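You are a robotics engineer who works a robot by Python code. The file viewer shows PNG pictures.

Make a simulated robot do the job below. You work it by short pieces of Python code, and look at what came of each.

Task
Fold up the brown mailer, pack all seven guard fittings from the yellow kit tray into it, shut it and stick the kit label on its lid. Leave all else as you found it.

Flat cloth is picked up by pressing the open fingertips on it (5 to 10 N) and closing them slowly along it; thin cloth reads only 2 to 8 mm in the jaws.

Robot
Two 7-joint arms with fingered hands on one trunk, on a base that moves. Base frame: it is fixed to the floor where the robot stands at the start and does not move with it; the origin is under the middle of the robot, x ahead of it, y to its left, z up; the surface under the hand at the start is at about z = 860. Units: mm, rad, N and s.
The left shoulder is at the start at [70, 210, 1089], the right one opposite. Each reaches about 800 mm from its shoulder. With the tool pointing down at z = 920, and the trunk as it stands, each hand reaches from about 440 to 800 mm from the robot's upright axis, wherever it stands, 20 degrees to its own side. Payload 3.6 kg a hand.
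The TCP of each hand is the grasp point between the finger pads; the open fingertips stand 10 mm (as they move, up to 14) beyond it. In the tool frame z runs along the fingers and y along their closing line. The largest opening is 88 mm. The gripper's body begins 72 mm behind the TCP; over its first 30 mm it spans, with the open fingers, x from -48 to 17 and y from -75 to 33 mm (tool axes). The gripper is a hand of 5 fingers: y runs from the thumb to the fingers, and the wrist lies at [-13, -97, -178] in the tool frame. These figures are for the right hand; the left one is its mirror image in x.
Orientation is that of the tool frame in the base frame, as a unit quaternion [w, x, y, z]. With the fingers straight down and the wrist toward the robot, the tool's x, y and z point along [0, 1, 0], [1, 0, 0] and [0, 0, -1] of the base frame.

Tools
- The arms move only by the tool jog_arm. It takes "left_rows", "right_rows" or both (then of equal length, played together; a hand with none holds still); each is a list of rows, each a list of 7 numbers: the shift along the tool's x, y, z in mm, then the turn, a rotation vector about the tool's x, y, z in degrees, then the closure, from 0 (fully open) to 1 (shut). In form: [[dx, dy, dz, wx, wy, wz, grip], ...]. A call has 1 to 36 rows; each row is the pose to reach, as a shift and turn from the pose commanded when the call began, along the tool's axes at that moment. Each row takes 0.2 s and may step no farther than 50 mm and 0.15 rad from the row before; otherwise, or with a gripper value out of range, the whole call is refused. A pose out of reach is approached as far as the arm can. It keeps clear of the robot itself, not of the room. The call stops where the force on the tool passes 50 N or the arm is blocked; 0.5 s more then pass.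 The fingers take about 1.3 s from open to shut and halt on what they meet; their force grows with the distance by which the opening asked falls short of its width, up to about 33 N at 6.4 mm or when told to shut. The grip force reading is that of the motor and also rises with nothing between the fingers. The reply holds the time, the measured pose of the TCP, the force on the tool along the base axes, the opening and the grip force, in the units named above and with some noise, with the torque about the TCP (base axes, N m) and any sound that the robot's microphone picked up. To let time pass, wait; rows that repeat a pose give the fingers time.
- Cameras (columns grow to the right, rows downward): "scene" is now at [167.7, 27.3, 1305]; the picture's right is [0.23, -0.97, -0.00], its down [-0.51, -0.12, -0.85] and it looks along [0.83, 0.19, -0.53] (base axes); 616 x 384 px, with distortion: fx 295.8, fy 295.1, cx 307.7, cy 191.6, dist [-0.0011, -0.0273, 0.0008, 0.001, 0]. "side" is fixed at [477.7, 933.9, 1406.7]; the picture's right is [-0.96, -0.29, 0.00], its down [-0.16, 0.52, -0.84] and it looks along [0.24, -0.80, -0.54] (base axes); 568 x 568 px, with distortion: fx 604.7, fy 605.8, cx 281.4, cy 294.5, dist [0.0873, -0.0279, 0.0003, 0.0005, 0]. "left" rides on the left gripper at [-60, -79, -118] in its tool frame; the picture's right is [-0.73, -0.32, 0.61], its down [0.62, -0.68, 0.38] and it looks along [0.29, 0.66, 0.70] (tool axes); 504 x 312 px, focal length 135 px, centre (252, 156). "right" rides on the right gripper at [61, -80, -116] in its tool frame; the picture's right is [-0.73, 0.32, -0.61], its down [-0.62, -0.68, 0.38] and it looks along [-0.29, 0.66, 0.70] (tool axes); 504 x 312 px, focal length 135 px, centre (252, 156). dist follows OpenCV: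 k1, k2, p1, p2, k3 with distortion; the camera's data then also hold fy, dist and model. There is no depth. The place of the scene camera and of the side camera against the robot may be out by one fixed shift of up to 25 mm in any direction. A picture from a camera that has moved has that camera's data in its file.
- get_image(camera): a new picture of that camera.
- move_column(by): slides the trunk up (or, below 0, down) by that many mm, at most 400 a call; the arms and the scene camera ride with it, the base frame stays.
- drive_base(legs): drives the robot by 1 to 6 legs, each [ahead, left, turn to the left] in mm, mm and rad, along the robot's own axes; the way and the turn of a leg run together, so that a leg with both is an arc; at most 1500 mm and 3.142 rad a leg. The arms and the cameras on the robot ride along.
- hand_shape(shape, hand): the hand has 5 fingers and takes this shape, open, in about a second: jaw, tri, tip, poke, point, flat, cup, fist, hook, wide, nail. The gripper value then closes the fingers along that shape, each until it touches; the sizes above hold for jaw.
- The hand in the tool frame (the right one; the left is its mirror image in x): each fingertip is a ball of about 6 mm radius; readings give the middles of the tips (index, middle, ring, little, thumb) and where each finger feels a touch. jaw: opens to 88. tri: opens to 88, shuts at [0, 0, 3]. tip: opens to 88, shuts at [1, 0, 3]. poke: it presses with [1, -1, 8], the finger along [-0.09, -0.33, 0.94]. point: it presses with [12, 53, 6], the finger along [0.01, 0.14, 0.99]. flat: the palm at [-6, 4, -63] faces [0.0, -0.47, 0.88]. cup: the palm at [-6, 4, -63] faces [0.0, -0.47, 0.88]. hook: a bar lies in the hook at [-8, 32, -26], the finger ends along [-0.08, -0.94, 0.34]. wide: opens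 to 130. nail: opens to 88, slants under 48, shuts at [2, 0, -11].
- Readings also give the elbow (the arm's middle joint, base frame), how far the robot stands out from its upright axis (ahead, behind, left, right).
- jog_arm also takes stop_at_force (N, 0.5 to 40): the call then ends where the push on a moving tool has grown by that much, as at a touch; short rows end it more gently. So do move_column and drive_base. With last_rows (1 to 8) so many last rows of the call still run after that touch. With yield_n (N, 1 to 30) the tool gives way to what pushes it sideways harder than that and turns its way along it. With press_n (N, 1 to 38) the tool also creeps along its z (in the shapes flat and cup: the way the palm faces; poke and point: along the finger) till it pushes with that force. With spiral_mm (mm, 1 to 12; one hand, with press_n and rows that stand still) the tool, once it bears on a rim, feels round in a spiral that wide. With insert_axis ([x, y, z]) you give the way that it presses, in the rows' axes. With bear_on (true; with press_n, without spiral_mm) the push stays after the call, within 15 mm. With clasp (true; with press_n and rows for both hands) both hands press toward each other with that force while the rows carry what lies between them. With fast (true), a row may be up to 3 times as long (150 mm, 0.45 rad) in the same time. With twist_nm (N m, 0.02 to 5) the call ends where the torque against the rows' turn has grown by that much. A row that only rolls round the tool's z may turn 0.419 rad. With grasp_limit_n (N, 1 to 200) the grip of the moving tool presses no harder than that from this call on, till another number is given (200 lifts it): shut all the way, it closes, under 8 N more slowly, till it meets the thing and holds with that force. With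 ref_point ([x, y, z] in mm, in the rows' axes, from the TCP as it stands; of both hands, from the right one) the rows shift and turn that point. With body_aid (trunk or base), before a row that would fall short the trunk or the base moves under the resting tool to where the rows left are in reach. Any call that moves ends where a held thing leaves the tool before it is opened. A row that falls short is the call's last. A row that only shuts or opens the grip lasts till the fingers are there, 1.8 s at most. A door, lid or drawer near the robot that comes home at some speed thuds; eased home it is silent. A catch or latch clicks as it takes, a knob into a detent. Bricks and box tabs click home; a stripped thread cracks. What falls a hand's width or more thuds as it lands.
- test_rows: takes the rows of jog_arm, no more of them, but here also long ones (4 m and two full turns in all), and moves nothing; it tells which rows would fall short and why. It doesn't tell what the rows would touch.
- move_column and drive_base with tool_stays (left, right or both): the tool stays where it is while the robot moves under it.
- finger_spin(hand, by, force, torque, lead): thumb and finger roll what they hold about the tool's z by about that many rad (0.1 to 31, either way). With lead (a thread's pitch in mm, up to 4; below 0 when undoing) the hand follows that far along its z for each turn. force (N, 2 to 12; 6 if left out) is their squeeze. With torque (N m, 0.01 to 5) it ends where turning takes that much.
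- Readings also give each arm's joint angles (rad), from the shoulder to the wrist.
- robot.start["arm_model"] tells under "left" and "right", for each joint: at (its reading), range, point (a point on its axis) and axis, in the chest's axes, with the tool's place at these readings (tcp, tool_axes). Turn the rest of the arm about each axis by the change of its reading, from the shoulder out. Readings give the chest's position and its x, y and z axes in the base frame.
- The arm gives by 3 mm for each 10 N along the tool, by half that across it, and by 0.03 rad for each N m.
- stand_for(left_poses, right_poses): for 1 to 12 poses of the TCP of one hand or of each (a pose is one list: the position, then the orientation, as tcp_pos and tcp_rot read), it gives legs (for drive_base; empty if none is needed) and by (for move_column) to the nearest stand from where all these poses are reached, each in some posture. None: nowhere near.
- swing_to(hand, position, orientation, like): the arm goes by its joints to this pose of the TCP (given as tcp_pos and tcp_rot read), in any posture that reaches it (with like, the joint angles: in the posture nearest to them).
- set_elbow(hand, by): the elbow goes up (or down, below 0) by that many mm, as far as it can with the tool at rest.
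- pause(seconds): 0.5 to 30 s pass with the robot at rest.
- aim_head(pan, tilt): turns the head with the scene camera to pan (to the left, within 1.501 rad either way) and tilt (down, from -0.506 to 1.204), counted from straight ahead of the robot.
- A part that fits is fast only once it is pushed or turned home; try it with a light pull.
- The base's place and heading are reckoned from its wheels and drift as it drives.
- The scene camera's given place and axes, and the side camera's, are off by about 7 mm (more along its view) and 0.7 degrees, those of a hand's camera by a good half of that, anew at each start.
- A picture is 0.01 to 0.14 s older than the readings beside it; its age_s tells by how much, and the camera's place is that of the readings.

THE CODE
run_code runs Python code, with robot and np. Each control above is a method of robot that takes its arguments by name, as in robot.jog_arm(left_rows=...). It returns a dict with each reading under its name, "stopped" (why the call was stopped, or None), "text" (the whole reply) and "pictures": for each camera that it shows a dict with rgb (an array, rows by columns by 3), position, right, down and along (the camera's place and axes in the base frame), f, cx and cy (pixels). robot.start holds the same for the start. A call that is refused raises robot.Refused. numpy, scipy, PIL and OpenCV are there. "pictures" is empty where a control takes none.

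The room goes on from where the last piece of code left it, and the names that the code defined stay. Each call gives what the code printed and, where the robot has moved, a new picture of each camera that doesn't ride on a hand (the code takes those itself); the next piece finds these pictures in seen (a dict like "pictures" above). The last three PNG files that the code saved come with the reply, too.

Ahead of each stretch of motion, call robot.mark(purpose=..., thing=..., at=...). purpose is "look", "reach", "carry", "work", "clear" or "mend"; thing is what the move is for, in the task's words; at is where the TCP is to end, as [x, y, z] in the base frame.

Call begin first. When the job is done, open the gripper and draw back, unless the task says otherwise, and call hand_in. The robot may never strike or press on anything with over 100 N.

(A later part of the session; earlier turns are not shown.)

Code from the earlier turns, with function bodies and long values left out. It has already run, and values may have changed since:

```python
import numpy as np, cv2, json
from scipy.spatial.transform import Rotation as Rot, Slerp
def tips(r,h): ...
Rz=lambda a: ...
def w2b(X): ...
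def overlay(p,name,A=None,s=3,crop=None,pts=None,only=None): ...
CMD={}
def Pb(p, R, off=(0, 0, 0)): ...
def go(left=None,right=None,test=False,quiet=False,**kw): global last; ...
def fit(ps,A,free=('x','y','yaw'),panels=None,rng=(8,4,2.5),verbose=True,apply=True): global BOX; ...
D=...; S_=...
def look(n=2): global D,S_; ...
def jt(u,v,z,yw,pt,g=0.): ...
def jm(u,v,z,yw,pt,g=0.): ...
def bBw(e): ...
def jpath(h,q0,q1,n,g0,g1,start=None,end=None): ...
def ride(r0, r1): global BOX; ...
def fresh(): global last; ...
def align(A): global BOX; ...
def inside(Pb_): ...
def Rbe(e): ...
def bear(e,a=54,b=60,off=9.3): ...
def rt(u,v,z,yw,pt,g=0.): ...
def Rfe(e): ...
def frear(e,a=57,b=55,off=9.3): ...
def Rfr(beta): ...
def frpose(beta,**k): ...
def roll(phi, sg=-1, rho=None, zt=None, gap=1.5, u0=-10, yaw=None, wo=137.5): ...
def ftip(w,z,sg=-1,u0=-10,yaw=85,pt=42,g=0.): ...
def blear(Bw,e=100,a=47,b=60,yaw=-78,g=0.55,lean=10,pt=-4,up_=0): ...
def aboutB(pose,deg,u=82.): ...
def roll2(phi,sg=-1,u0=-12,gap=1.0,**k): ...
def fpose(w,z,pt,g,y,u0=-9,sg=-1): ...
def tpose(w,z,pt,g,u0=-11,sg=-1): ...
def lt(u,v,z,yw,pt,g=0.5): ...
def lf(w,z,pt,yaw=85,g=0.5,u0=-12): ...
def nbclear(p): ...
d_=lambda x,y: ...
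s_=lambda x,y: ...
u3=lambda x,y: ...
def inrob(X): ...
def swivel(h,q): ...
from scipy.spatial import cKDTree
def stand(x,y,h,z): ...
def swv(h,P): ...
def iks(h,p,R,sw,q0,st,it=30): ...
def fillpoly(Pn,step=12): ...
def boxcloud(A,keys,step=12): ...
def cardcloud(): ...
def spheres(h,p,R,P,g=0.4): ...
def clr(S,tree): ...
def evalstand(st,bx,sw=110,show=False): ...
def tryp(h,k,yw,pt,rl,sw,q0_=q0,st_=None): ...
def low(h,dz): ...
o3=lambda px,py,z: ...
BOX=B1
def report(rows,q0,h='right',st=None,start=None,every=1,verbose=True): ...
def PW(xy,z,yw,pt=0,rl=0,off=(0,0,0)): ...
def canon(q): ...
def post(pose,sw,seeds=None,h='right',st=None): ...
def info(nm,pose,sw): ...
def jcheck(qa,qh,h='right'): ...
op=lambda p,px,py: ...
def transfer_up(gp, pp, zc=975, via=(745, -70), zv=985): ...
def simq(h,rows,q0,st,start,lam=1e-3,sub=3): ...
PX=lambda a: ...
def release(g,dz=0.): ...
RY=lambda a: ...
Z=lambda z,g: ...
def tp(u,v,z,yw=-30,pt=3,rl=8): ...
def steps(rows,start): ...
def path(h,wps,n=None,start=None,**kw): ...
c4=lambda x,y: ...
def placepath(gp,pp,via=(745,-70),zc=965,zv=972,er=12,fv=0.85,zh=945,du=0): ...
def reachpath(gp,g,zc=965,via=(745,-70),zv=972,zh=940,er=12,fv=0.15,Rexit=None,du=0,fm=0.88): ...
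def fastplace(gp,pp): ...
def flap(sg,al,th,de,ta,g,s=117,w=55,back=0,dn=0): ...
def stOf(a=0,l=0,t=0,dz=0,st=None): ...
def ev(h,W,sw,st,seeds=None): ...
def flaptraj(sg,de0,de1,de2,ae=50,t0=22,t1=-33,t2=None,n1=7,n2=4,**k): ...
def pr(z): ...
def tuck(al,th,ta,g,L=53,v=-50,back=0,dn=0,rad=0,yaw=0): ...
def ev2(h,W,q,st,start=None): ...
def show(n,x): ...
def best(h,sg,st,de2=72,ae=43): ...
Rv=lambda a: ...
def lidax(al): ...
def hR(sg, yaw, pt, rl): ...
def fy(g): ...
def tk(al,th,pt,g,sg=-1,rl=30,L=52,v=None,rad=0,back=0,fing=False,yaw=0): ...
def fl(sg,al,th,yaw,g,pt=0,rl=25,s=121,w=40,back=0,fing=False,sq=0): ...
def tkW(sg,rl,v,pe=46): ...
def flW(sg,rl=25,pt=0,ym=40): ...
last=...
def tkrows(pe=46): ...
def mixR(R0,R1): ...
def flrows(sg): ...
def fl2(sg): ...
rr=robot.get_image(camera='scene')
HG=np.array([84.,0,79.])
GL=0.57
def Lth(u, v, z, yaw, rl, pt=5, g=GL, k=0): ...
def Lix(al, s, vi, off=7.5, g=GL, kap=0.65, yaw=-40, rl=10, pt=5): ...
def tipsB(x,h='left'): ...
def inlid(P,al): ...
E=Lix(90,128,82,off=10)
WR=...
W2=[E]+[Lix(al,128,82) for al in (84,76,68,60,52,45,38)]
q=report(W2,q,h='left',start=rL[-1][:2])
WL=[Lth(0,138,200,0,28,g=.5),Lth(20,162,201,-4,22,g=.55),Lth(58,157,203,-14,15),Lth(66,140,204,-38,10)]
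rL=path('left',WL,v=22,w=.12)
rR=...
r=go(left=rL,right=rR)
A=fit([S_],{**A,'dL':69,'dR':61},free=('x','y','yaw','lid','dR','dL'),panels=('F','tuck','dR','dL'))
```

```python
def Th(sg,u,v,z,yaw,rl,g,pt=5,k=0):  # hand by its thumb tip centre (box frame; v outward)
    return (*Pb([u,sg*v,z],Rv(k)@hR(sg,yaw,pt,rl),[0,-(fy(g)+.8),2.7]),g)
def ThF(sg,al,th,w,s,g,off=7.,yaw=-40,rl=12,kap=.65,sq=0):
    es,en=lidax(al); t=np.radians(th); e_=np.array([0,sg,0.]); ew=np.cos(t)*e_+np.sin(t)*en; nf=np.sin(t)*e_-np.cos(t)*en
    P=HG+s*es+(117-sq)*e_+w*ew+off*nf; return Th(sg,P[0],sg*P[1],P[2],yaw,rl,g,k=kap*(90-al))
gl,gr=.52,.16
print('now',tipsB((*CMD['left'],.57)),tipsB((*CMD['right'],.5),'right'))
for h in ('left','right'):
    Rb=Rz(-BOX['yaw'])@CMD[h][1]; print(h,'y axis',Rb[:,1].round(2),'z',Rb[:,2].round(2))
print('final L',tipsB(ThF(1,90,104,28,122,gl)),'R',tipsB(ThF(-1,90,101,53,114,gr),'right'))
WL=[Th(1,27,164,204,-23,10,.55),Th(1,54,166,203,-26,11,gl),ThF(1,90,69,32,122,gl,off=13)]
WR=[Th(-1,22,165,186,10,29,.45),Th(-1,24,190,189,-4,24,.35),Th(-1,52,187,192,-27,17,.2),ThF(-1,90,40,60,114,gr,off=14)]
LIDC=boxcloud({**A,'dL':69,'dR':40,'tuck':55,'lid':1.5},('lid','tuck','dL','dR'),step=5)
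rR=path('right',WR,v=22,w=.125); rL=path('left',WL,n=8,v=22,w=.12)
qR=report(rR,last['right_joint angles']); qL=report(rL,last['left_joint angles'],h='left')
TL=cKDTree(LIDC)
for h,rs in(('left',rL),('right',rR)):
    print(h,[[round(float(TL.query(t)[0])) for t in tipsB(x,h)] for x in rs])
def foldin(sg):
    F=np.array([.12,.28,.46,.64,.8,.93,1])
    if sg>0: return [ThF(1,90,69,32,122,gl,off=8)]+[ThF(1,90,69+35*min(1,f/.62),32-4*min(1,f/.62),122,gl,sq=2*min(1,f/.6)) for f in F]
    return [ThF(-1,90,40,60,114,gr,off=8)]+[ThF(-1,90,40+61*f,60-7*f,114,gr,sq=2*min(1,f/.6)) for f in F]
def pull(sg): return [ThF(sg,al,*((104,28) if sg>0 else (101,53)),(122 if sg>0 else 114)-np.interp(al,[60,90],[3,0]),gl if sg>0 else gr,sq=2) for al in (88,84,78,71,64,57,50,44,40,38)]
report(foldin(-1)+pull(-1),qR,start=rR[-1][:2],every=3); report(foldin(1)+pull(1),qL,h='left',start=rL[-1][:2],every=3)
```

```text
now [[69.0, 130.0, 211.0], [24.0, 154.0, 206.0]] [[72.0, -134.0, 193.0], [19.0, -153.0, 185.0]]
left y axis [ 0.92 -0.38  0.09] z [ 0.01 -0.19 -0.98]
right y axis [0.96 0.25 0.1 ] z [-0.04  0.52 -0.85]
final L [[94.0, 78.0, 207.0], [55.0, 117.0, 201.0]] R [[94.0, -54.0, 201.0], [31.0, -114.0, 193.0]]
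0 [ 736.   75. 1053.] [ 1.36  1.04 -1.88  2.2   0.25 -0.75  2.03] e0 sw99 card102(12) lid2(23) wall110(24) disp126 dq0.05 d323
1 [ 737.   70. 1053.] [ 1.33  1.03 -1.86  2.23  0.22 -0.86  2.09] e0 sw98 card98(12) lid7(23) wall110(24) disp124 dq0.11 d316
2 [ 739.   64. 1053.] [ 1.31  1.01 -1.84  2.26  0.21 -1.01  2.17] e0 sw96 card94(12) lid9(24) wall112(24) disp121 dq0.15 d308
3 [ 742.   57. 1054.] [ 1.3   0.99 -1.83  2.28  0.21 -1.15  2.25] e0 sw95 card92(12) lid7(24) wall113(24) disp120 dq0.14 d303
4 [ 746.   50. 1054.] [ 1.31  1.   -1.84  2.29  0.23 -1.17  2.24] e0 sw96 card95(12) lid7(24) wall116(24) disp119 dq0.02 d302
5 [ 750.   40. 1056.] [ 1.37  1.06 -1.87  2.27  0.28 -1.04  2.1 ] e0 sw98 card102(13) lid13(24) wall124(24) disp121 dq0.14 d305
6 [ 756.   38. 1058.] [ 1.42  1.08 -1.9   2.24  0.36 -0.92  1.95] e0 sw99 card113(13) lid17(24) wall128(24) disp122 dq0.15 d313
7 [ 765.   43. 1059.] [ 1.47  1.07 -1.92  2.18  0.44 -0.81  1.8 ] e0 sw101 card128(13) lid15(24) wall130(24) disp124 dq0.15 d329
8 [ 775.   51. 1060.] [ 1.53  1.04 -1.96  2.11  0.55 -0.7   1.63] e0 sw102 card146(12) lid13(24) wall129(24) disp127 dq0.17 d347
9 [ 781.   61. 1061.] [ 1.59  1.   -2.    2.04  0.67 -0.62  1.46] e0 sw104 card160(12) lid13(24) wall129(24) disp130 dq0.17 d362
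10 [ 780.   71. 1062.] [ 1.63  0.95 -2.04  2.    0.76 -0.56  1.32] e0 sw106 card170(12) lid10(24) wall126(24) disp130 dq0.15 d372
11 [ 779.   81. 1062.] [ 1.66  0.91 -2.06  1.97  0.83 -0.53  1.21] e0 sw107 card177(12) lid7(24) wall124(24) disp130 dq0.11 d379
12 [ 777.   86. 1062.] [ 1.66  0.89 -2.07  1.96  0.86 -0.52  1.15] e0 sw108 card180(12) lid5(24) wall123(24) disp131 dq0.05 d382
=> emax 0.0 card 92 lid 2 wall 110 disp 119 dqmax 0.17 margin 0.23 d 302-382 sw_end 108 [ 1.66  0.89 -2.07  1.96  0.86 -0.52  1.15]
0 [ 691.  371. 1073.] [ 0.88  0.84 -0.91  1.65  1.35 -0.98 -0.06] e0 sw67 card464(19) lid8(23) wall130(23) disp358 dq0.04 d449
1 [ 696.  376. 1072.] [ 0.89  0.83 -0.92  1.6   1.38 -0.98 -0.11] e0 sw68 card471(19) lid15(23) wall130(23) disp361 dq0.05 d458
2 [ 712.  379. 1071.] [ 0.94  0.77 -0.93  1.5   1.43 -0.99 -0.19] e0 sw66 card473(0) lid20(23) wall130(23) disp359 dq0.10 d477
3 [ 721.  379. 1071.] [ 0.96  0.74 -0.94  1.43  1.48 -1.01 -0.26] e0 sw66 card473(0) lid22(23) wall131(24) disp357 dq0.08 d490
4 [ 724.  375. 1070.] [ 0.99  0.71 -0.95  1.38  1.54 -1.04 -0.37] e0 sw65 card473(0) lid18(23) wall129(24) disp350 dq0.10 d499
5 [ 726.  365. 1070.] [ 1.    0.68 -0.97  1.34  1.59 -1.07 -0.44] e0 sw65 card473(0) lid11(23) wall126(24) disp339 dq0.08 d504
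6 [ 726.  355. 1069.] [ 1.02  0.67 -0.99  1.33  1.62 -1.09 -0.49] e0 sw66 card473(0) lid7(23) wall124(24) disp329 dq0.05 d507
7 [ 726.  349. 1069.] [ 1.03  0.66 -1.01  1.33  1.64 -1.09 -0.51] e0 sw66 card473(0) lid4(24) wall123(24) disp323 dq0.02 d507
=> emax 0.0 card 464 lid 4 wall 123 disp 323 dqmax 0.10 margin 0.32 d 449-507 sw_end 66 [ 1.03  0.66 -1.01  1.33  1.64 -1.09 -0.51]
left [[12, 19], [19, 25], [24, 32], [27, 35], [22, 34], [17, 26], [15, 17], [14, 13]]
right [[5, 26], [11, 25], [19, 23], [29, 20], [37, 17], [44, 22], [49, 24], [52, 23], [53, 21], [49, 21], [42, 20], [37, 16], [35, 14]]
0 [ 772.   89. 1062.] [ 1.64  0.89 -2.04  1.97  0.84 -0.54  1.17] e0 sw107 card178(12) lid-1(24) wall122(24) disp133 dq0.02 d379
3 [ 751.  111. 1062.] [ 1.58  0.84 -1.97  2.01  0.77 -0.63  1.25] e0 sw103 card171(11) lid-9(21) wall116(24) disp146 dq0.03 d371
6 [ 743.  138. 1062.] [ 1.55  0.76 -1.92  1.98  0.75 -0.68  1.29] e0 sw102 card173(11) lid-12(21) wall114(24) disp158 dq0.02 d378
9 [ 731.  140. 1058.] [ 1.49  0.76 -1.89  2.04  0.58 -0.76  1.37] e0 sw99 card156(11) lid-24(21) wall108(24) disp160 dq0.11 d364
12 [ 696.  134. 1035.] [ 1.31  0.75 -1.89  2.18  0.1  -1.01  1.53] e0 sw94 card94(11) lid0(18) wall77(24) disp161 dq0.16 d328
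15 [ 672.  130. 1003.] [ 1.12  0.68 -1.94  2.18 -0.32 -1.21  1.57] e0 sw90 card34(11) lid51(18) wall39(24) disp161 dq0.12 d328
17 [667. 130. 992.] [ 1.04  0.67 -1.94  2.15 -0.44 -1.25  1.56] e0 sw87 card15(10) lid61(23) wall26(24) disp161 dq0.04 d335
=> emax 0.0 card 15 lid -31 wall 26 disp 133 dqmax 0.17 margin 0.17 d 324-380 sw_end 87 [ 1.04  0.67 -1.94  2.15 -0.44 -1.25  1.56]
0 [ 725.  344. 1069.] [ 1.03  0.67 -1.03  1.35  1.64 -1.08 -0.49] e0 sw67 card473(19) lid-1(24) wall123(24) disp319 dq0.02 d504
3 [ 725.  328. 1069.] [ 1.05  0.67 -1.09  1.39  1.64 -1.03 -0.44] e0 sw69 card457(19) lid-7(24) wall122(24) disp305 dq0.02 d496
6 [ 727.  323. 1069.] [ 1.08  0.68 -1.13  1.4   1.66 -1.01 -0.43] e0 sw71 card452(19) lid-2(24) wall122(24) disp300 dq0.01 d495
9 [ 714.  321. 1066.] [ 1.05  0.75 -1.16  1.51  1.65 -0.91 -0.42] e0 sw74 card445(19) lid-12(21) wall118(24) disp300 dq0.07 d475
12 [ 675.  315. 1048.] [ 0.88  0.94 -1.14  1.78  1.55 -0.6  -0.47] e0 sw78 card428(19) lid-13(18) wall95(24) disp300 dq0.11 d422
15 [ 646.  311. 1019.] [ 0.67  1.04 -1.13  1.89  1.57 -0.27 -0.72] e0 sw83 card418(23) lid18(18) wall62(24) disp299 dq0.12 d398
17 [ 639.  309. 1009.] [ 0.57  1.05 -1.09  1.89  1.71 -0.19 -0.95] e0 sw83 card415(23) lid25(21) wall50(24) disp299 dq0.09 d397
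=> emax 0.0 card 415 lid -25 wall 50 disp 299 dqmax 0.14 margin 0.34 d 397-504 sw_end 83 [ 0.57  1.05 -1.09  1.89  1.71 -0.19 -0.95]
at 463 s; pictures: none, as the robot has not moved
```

```python
robot.mark(purpose="mend", thing="dust flaps of the mailer's lid", at=[float(x) for x in rR[-1][0]])
rL=path('left',WL,n=13,v=22,w=.12)
r=go(left=rL,right=rR)
print(r.get('right_touch'),r.get('left_touch'),r.get('heard'))
look(2)
A=fit([S_],{**A,'dL':69,'dR':40},free=('x','y','yaw','lid','dR','dL'),panels=('F','tuck','dR','dL'))
overlay(S_,'a.png',A,s=5,crop=(190,90,410,280),only=('lid','tuck','dL','dR','F'))
overlay(D,'b.png',A,s=3,crop=(150,40,420,400),only=('lid','tuck','dL','dR','F','oL'))
for h,sg in(('left',1),('right',-1)):
    T=w2b(tips(last,h)); print(h,'idx',T[0].round(1),'mid',T[1].round(1),'thumb',T[4].round(1))
```

```text
t=466.6 stopped=None
 left_touch: [-, -, -, -, [-5.4, -26.7, 4.0]]
 left joints allow a turn about the tool's z of: [0.698, -2.618]
 right joints allow a turn about the tool's z of: [2.618, -0.349]
 left: tcpB=[ 78.05 122.83 206.3 ] cmdB=[ 80.28 123.3  206.06] F_B=[0.4  1.25 0.3 ] w=41.9 g=0.1
   idx=[ 95.57 100.6  206.12] mid=[105.43 112.67 203.42] thumb=[ 57.19 141.63 200.27] q=[0.956, 0.642, -0.894, 1.358, 1.56, -1.141, -0.496] elb=[359.0, 441.4, 1209.6]
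 right: tcpB=[  90.1  -144.27  199.1 ] cmdB=[  89.74 -144.52  199.44] F_B=[-0.01  0.61 -0.2 ] w=73.1 g=0.0
   idx=[ 119.99 -112.26  200.29] mid=[ 128.52 -123.57  198.44] thumb=[  55.77 -172.44  192.69] q=[1.663, 0.899, -2.073, 1.97, 0.833, -0.522, 1.176] elb=[695.4, -296.0, 1345.8]
None [None, None, None, None, [-5.4, -26.7, 4.0]] None
fit {'x': 0.1, 'y': 0.4, 'yaw': 0.1, 'lid': 0.9, 'dR': 39.3, 'dL': 65.6} n [123] mad 0.19
left idx [ 95.6 100.1 206.1] mid [105.5 112.2 203.4] thumb [ 57.3 141.2 200.3]
right idx [ 119.7 -112.8  200.3] mid [ 128.2 -124.1  198.4] thumb [  55.4 -172.9  192.7]
at 467 s; pictures: scene, side, a.png, b.png
```

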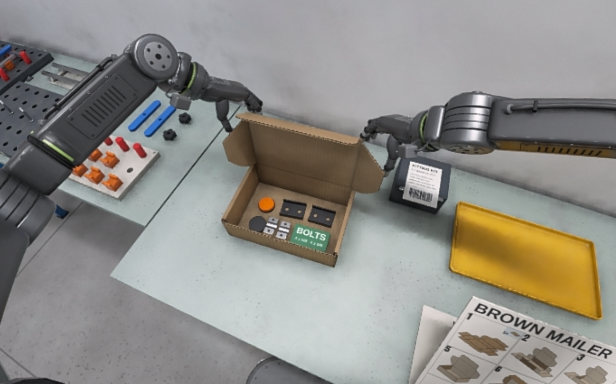

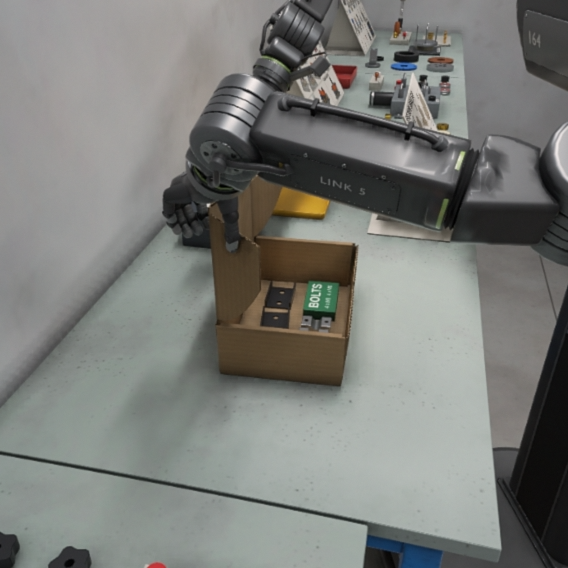

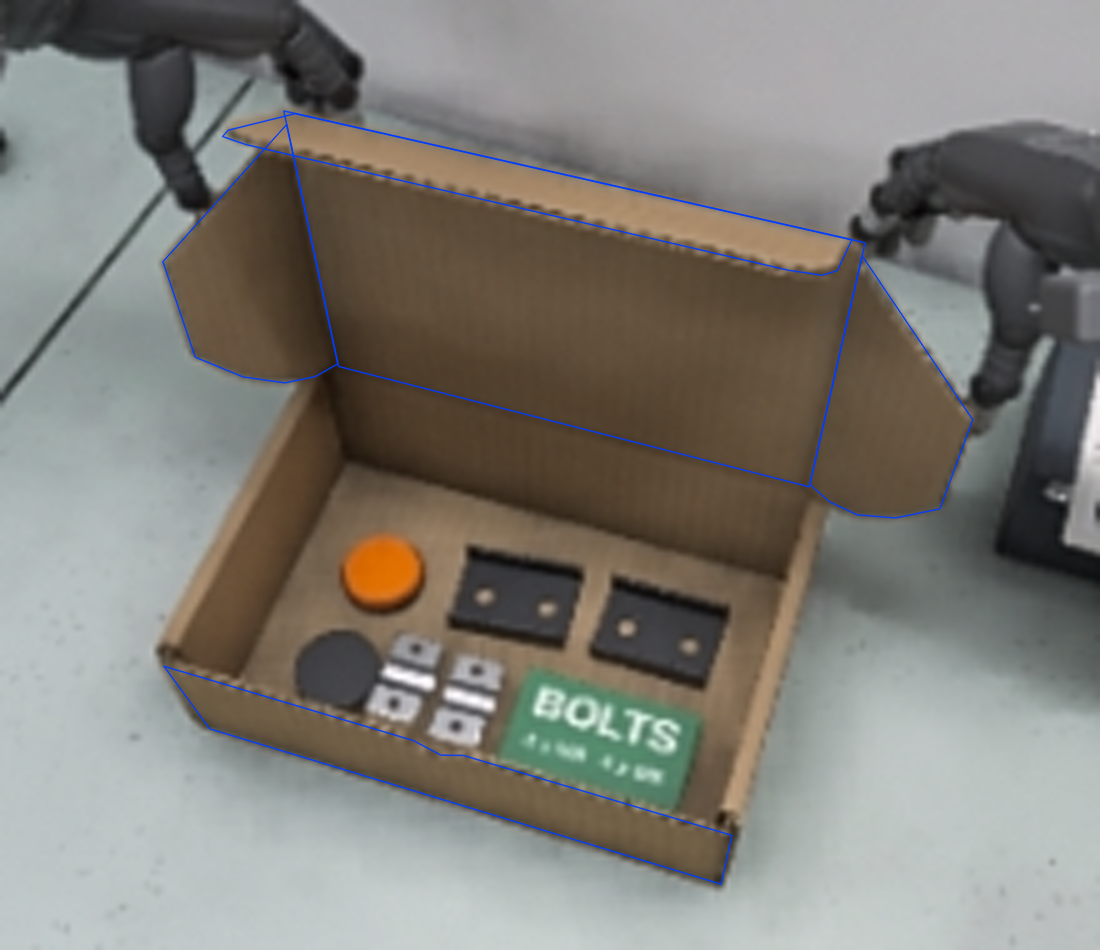

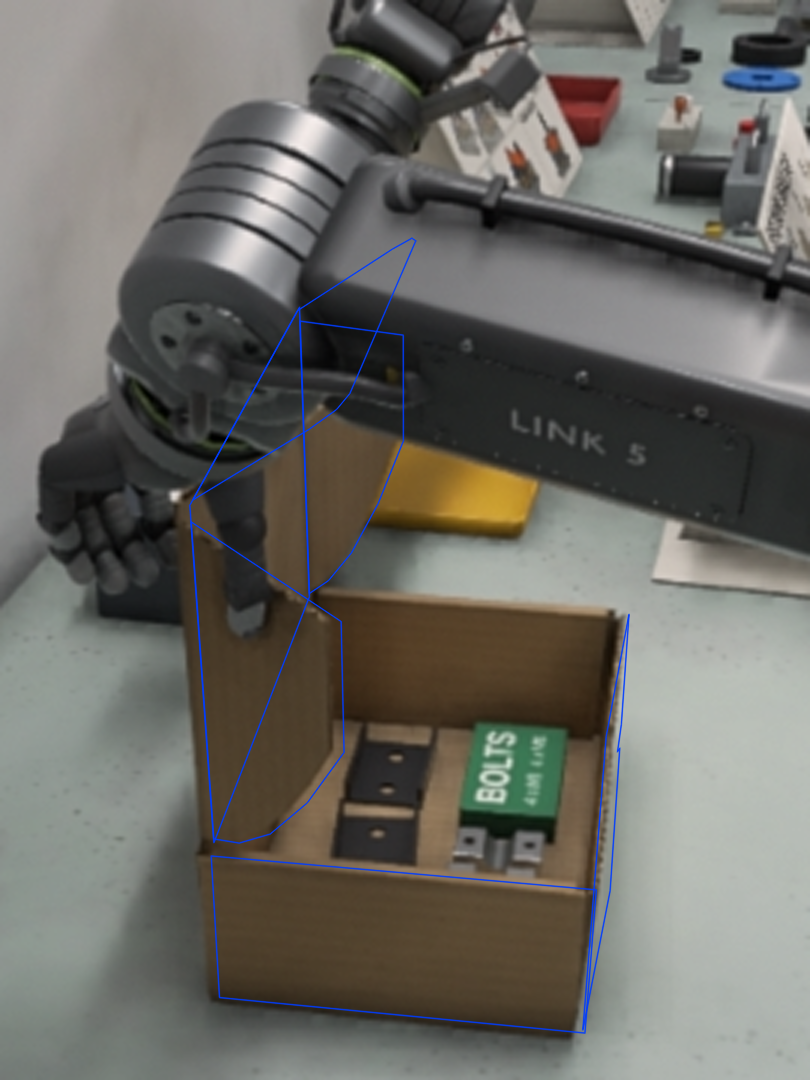

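```python
KP=.45
def foldin(sg):
    F=np.array([.1,.24,.4,.56,.72,.86,.96,1])
    if sg>0: return [ThF(1,90.5,68,33,122,gl,off=12,kap=KP)]+[ThF(1,90.5,68+35*min(1,f/.65),33-4*min(1,f/.65),122,gl,off=np.interp(f,[0,.5],[10,7]),sq=1*min(1,f/.6),kap=KP) for f in F]
    return [ThF(-1,90.5,40,60,114,gr,off=7.5,kap=KP)]+[ThF(-1,90.5,40+61*f,60-7*f,114,gr,sq=3*min(1,f/.6),kap=KP) for f in F]
robot.mark(purpose="work", thing="dust flaps of the mailer's lid", at=[float(x) for x in foldin(-1)[-1][0]])
r=go(left=foldin(1),right=foldin(-1))
print(r.get('right_touch'),r.get('left_touch'),r.get('heard'))
def status(A,free=('x','y','yaw','lid'),panels=('F','tuck'),crop=(190,90,410,290),apply=True):
    look(2); A=fit([S_],A,free=free,panels=panels,apply=apply)
    overlay(S_,'a.png',A,s=5,crop=crop,only=('lid','tuck','dL','dR','F'))
    overlay(D,'b.png',A,s=3,crop=(150,100,420,420),only=('lid','tuck','dL','dR','F','oL'))
    for h in('left','right'):
        T=w2b(tips(last,h)); print(h,'idx',T[0].round(1),'mid',T[1].round(1),'thumb',T[4].round(1))
    return A
A=status({**A,'dL':103,'dR':101})
```

```text
t=469.1 stopped=None
 left_touch: [-, -, -, -, [-13.3, -24.8, -54.9]]
 right_touch: [[10.7, 32.9, -32.8], -, -, -, [15.5, -19.4, -65.1]]
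 left joints allow a turn about the tool's z of: [0.698, -2.618]
 right joints allow a turn about the tool's z of: [2.618, -0.524]
 left: tcpB=[ 74.73 102.15 208.4 ] cmdB=[ 76.75  99.   206.24] F_B=[-0.82  9.55 -1.2 ] w=42.6 g=0.0
   idx=[ 91.94  80.49 208.55] mid=[102.12  92.03 205.44] thumb=[ 53.12 121.21 203.93] q=[0.951, 0.635, -0.901, 1.414, 1.536, -1.133, -0.426] elb=[359.8, 441.2, 1200.7]
 right: tcpB=[ 66.27 -87.46 200.8 ] cmdB=[ 65.24 -83.32 199.77] F_B=[  0.09 -12.87  -1.3 ] w=71.2 g=0.0
   idx=[ 95.61 -55.57 203.32] mid=[104.73 -66.83 200.25] thumb=[  31.85 -115.45  194.13] q=[1.6, 0.752, -1.986, 1.981, 0.726, -0.641, 1.358] elb=[706.0, -251.7, 1333.2]
[[10.7, 32.9, -32.8], None, None, None, [15.5, -19.4, -65.1]] [None, None, None, None, [-13.3, -24.8, -54.9]] None
fit {'x': 1.3, 'y': 7.5, 'yaw': 0.6, 'lid': 2.0} n [79] mad 0.33
left idx [ 91.4  72.  208.6] mid [101.7  83.5 205.4] thumb [ 53.  113.1 203.9]
right idx [ 93.7 -64.1 203.3] mid [102.7 -75.4 200.3] thumb [  29.3 -123.3  194.1]
at 469 s; pictures: scene, side, a.png, b.png
```

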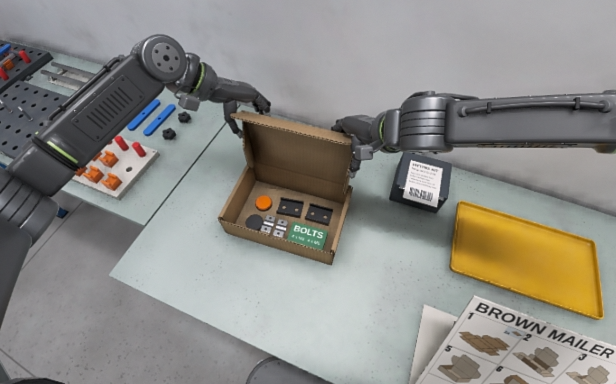

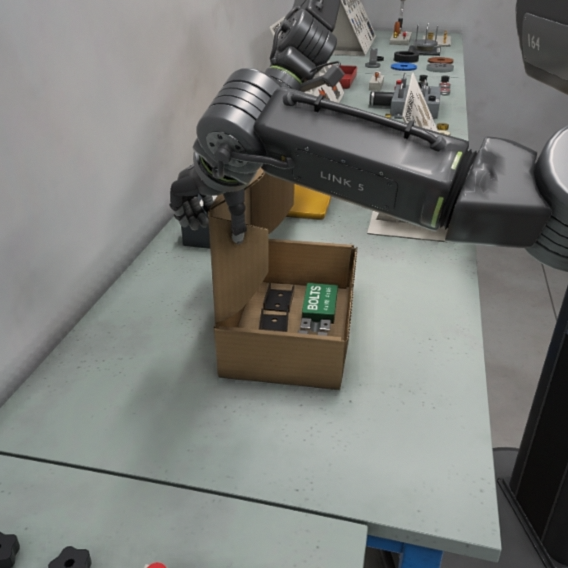

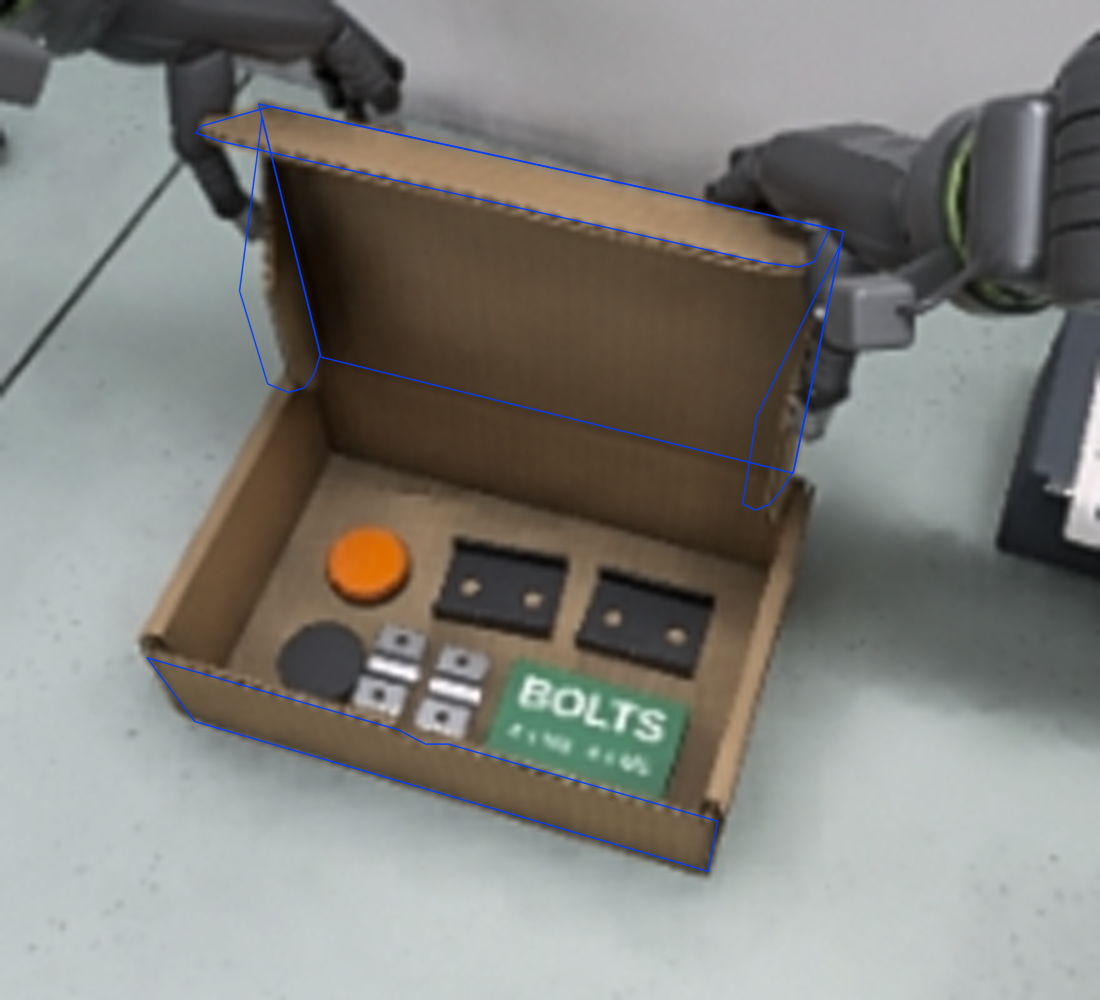

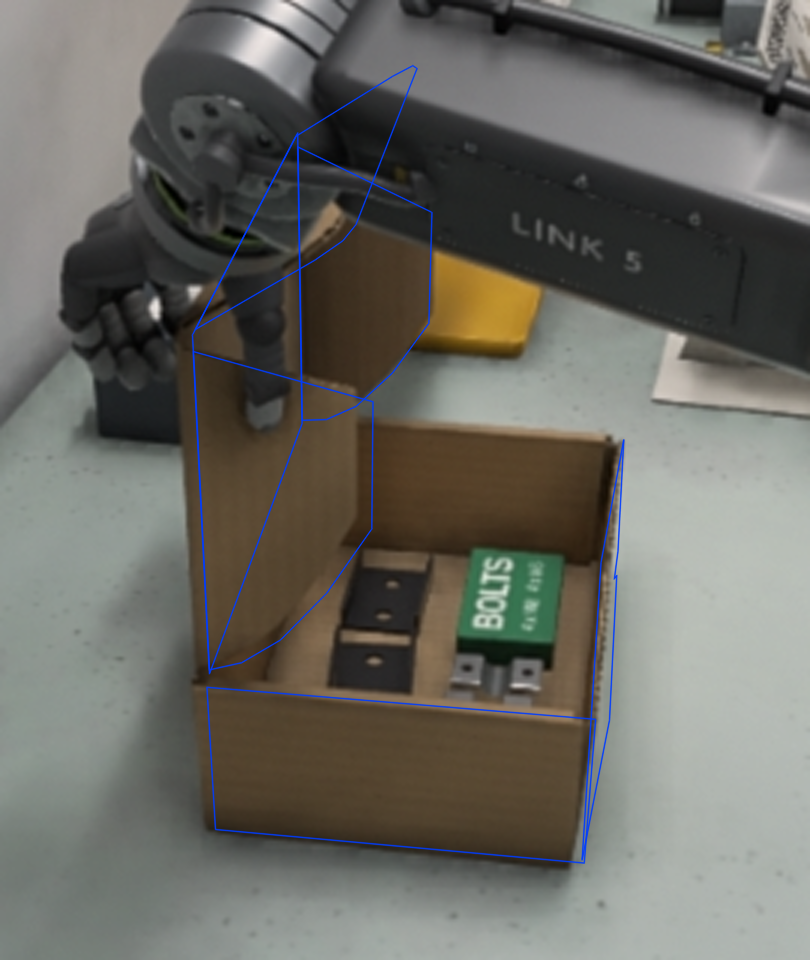

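```python
Rx=lambda a:Rot.from_euler('x',a,degrees=True).as_matrix()
def ThG(sg,al,th,w,s,g,lean,off=7.,kap=KP,sq=0,k0=0):
    es,en=lidax(al); t=np.radians(th); e_=np.array([0,sg,0.]); ew=np.cos(t)*e_+np.sin(t)*en; nf=np.sin(t)*e_-np.cos(t)*en
    P=HG+s*es+(117-sq)*e_+w*ew+off*nf
    return (*Pb(P,Rv(kap*(90-al)+k0)@Rx(-sg*lean)@hR(sg,-40,5,12),[0,-(fy(g)+.8),2.7]),g)
print(tipsB((*CMD['left'],gl)),tipsB((*CMD['right'],gr),'right'))
def pl(sg,al,f=1,dn=0):
    if sg>0: return ThG(1,al,113-5*f,29.5,123-dn,gl,5*f,sq=2.5-f)
    return ThG(-1,al,91+8*f,54,114-dn,gr,11*f,sq=3-.5*f)
seq=[(90,.25,0),(90,.6,0),(89.5,.9,0),(88,1,.5),(85,1,1),(82,1,1.5),(79,1,2),(78,1,2)]
rL=[pl(1,*x) for x in seq]; rR=[pl(-1,*x) for x in seq]
print([tipsB(x) for x in rL[::3]]); print([tipsB(x,'right') for x in rR[::3]]); print(steps(rR,CMD['right']))
rest=[(a,1,3) for a in (72,65,58,51,45,40,38)]
report(rR+[pl(-1,*x) for x in rest],last['right_joint angles'],verbose=False); report(rL+[pl(1,*x) for x in rest],last['left_joint angles'],h='left',verbose=False)
robot.mark(purpose="work", thing="lid of the mailer", at=[float(x) for x in rR[-1][0]])
r=go(left=rL,right=rR)
print(r.get('right_touch'),r.get('left_touch'),r.get('heard'))
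A=status({**A,'dL':108,'dR':99,'lid':13.5})
```

```text
[[93.0, 69.0, 207.0], [55.0, 108.0, 201.0]] [[93.0, -60.0, 202.0], [29.0, -119.0, 193.0]]
[[[93.0, 71.0, 208.0], [54.0, 110.0, 202.0]], [[88.0, 75.0, 210.0], [50.0, 113.0, 200.0]], [[69.0, 75.0, 204.0], [31.0, 113.0, 192.0]]]
[[[93.0, -59.0, 204.0], [30.0, -118.0, 193.0]], [[88.0, -56.0, 211.0], [26.0, -113.0, 191.0]], [[70.0, -56.0, 203.0], [9.0, -113.0, 179.0]]]
(np.float64(6.6804486132567735), 0.06719517620178167)
=> emax 0.0 card 11 lid -24 wall 25 disp 154 dqmax 0.13 margin 0.36 d 334-380 sw_end 85 [ 0.93  0.8  -1.76  2.12 -0.44 -0.87  1.65]
=> emax 0.0 card 423 lid -23 wall 50 disp 303 dqmax 0.08 margin 0.30 d 416-498 sw_end 75 [ 0.49  0.97 -0.87  1.81  1.75 -0.5  -0.88]
t=471.6 stopped=None
 left_touch: [[-7.5, 24.2, 4.2], -, -, -, [-3.6, -22.3, 4.3]]
 right_touch: [-, -, -, -, [4.0, -41.7, 5.0]]
 left joints allow a turn about the tool's z of: [0.873, -2.967]
 right joints allow a turn about the tool's z of: [1.92, -5.76]
 left: tcpB=[ 48.56  96.2  200.9 ] cmdB=[ 50.06  96.25 199.62] F_B=[0.17 0.99 1.2 ] w=42.6 g=0.0
   idx=[ 65.58  74.67 204.32] mid=[ 76.07  85.99 201.38] thumb=[ 27.28 112.62 192.15] q=[0.803, 0.738, -0.826, 1.566, 1.585, -1.007, -0.48] elb=[317.8, 448.5, 1185.3]
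 right: tcpB=[ 40.18 -89.19 191.7 ] cmdB=[ 39.81 -87.26 191.91] F_B=[ 0.26 -0.86  0.8 ] w=75.5 g=0.1
   idx=[ 68.45 -58.07 202.5 ] mid=[ 78.06 -68.57 198.42] thumb=[   6.62 -114.96  177.36] q=[1.337, 0.852, -1.819, 2.077, 0.297, -0.611, 1.532] elb=[691.8, -282.4, 1279.6]
[None, None, None, None, [4.0, -41.7, 5.0]] [[-7.5, 24.2, 4.2], None, None, None, [-3.6, -22.3, 4.3]] None
fit {'x': 0.0, 'y': -0.5, 'yaw': -0.1, 'lid': 12.8} n [81] mad 0.26
left idx [ 65.5  75.3 204.3] mid [ 75.9  86.7 201.4] thumb [ 27.1 113.2 192.2]
right idx [ 68.5 -57.4 202.5] mid [ 78.2 -67.9 198.4] thumb [   6.8 -114.4  177.4]
at 472 s; pictures: scene, side, a.png, b.png
```

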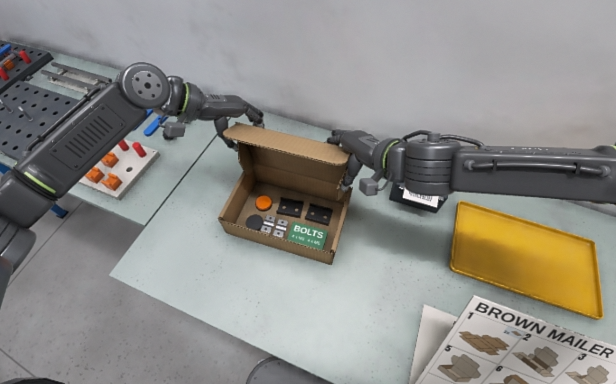

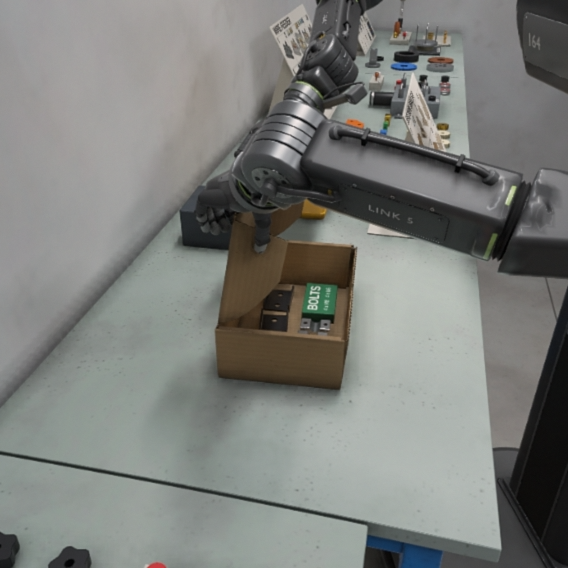

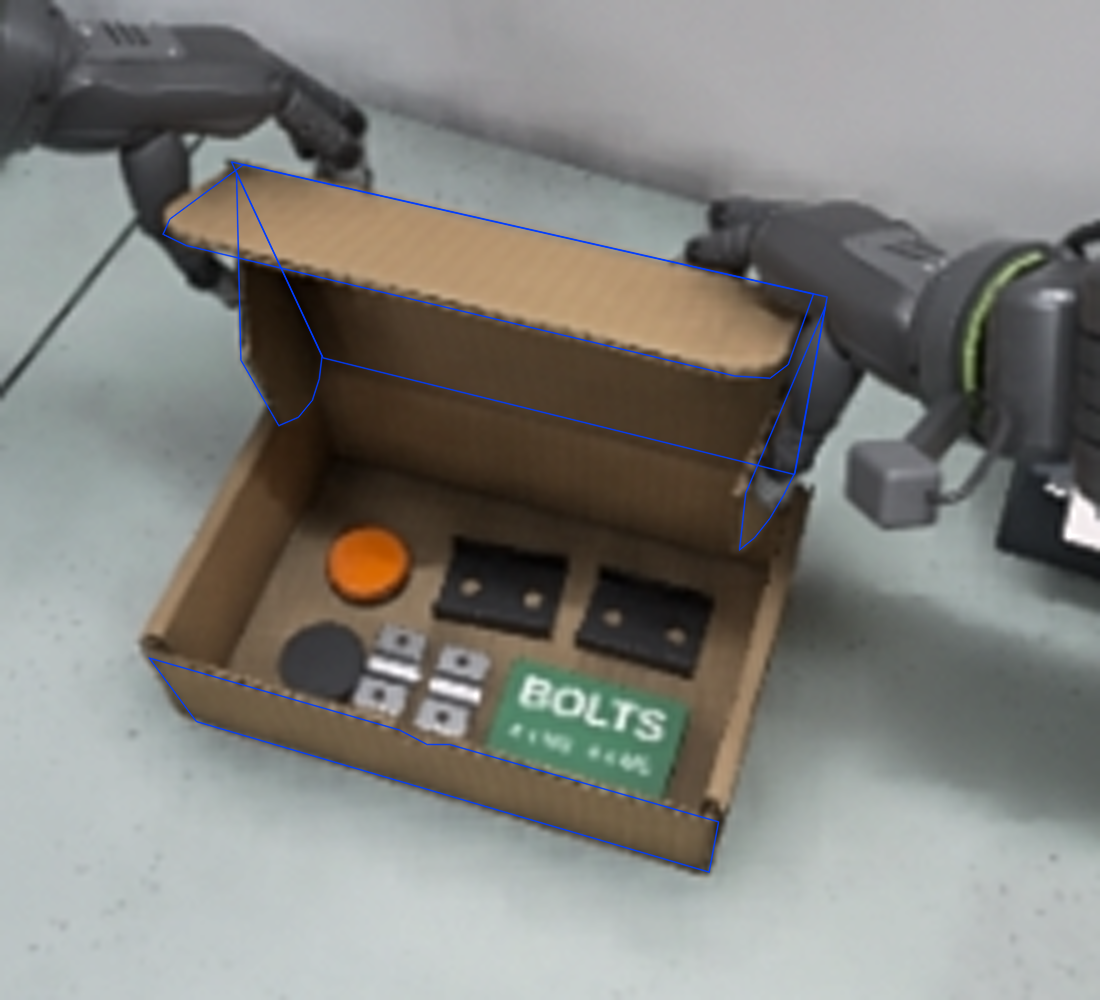

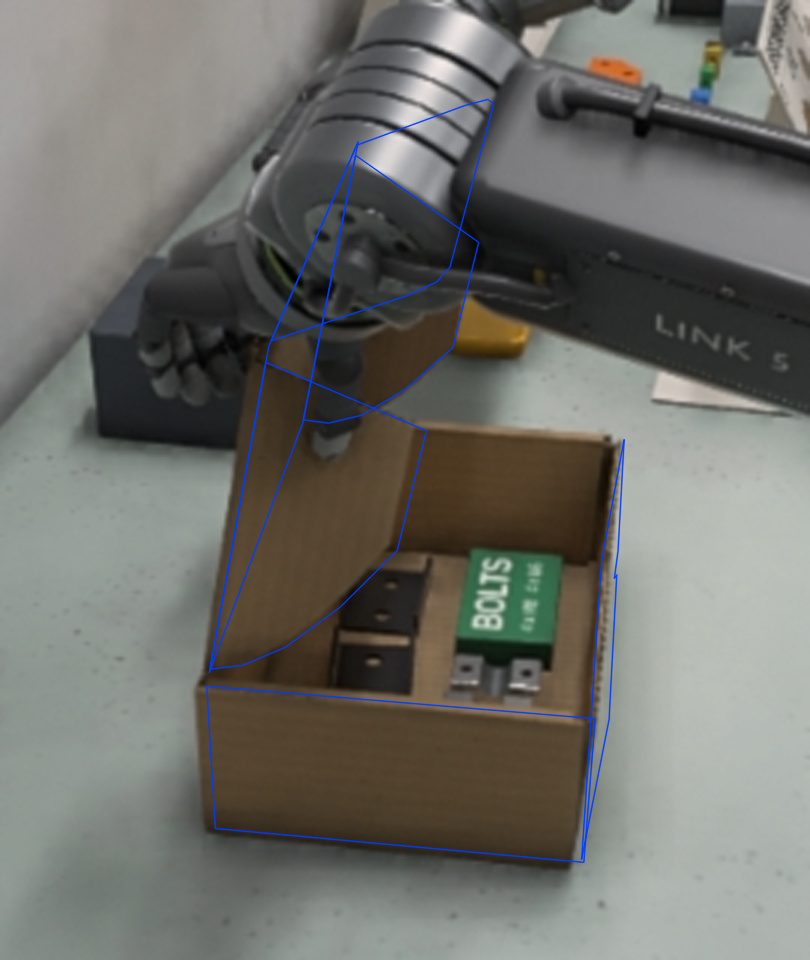

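```python
def pl2(sg,al,dn=3):
    if sg>0: return ThG(1,al,108,29.5,123-dn,gl,5,sq=1.5)
    return ThG(-1,al,99,54,114-dn,gr,11,sq=2.5,kap=0,k0=KP*12+.3*(78-al))
seq=[(76,2.2),(72,2.6),(66,3),(60,3),(54,3),(48,3),(43,3),(40,3),(39,3)]
rL=[pl2(1,*x) for x in seq]; rR=[pl2(-1,*x) for x in seq]
print([tipsB(x) for x in rL[::4]]); print([tipsB(x,'right') for x in rR[::4]]); print(steps(rR,CMD['right']))
report(rR,last['right_joint angles'],every=4); report(rL,last['left_joint angles'],h='left',verbose=False)
print([inlid(t,39) for t in tipsB(rR[-1],'right')],[inlid(t,39) for t in tipsB(rL[-1])])
```

```text
[[[63.0, 75.0, 202.0], [25.0, 113.0, 189.0]], [[24.0, 75.0, 178.0], [-11.0, 113.0, 158.0]], [[4.0, 75.0, 154.0], [-28.0, 113.0, 131.0]]]
[[[65.0, -56.0, 200.0], [4.0, -113.0, 174.0]], [[32.0, -56.0, 170.0], [-25.0, -113.0, 137.0]], [[18.0, -56.0, 144.0], [-37.0, -113.0, 107.0]]]
(np.float64(12.77212293222137), 0.03141592653589801)
0 [ 717.  142. 1052.] [ 1.31  0.85 -1.81  2.08  0.26 -0.63  1.54] e0 sw95 card117(11) lid-21(18) wall95(24) disp160 dq0.03 d354
4 [ 686.  137. 1018.] [ 1.11  0.84 -1.77  2.13 -0.08 -0.75  1.62] e0 sw90 card61(11) lid20(18) wall58(24) disp157 dq0.09 d340
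8 [673. 135. 990.] [ 0.99  0.81 -1.77  2.11 -0.29 -0.8   1.66] e0 sw88 card26(11) lid33(18) wall28(24) disp148 dq0.01 d347
=> emax 0.0 card 26 lid -21 wall 28 disp 148 dqmax 0.09 margin 0.38 d 340-354 sw_end 88 [ 0.99  0.81 -1.77  2.11 -0.29 -0.8   1.66]
=> emax 0.0 card 423 lid -24 wall 52 disp 303 dqmax 0.07 margin 0.43 d 418-466 sw_end 70 [ 0.43  0.92 -0.76  1.8   1.67 -0.57 -0.84]
[[92.0, -9.0, -56.0], [112.0, 54.0, -113.0]] [[109.0, -8.0, 75.0], [120.0, 30.0, 113.0]]
at 472 s; pictures: none, as the robot has not moved
```

```python
robot.mark(purpose="work", thing="lid of the mailer", at=[float(x) for x in rR[-1][0]])
r=go(left=rL,right=rR)
print(r.get('right_touch'),r.get('left_touch'),r.get('heard'))
A=status({**A,'lid':52.5},crop=(190,120,410,290))
```

```text
t=474.1 stopped=None
 left_touch: [[-7.3, 23.8, 4.3], -, -, -, [-2.8, -23.6, 3.6]]
 right_touch: [-, -, -, -, [3.2, -39.7, 3.0]]
 left joints allow a turn about the tool's z of: [2.967, -0.175]
 right joints allow a turn about the tool's z of: [0.698, -5.411]
 left: tcpB=[-13.09  95.35 147.8 ] cmdB=[-11.04  96.25 145.45] F_B=[-0.66  2.75  3.1 ] w=42.6 g=0.1
   idx=[  1.96  73.74 156.29] mid=[ 12.91  84.99 156.63] thumb=[-30.98 112.06 134.53] q=[0.407, 0.92, -0.737, 1.817, 1.658, -0.579, -0.838] elb=[220.5, 446.9, 1162.1]
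 right: tcpB=[ -8.8  -87.56 126.8 ] cmdB=[ -7.82 -87.26 127.48] F_B=[-0.77 -1.59  0.8 ] w=71.1 g=0.0
   idx=[ 16.87 -56.63 143.2 ] mid=[ 27.04 -67.2  141.14] thumb=[ -38.01 -113.98  106.69] q=[0.977, 0.815, -1.758, 2.115, -0.3, -0.799, 1.662] elb=[664.9, -285.9, 1204.5]
[None, None, None, None, [3.2, -39.7, 3.0]] [[-7.3, 23.8, 4.3], None, None, None, [-2.8, -23.6, 3.6]] None
fit {'x': -1.0, 'y': -0.3, 'yaw': -0.1, 'lid': 45.9} n [49] mad 0.12
left idx [  2.8  74.1 156.3] mid [ 13.7  85.3 156.6] thumb [-30.3 112.3 134.5]
right idx [ 18.  -56.3 143.2] mid [ 28.2 -66.8 141.1] thumb [ -36.8 -113.8  106.7]
at 474 s; pictures: scene, side, a.png, b.png
```

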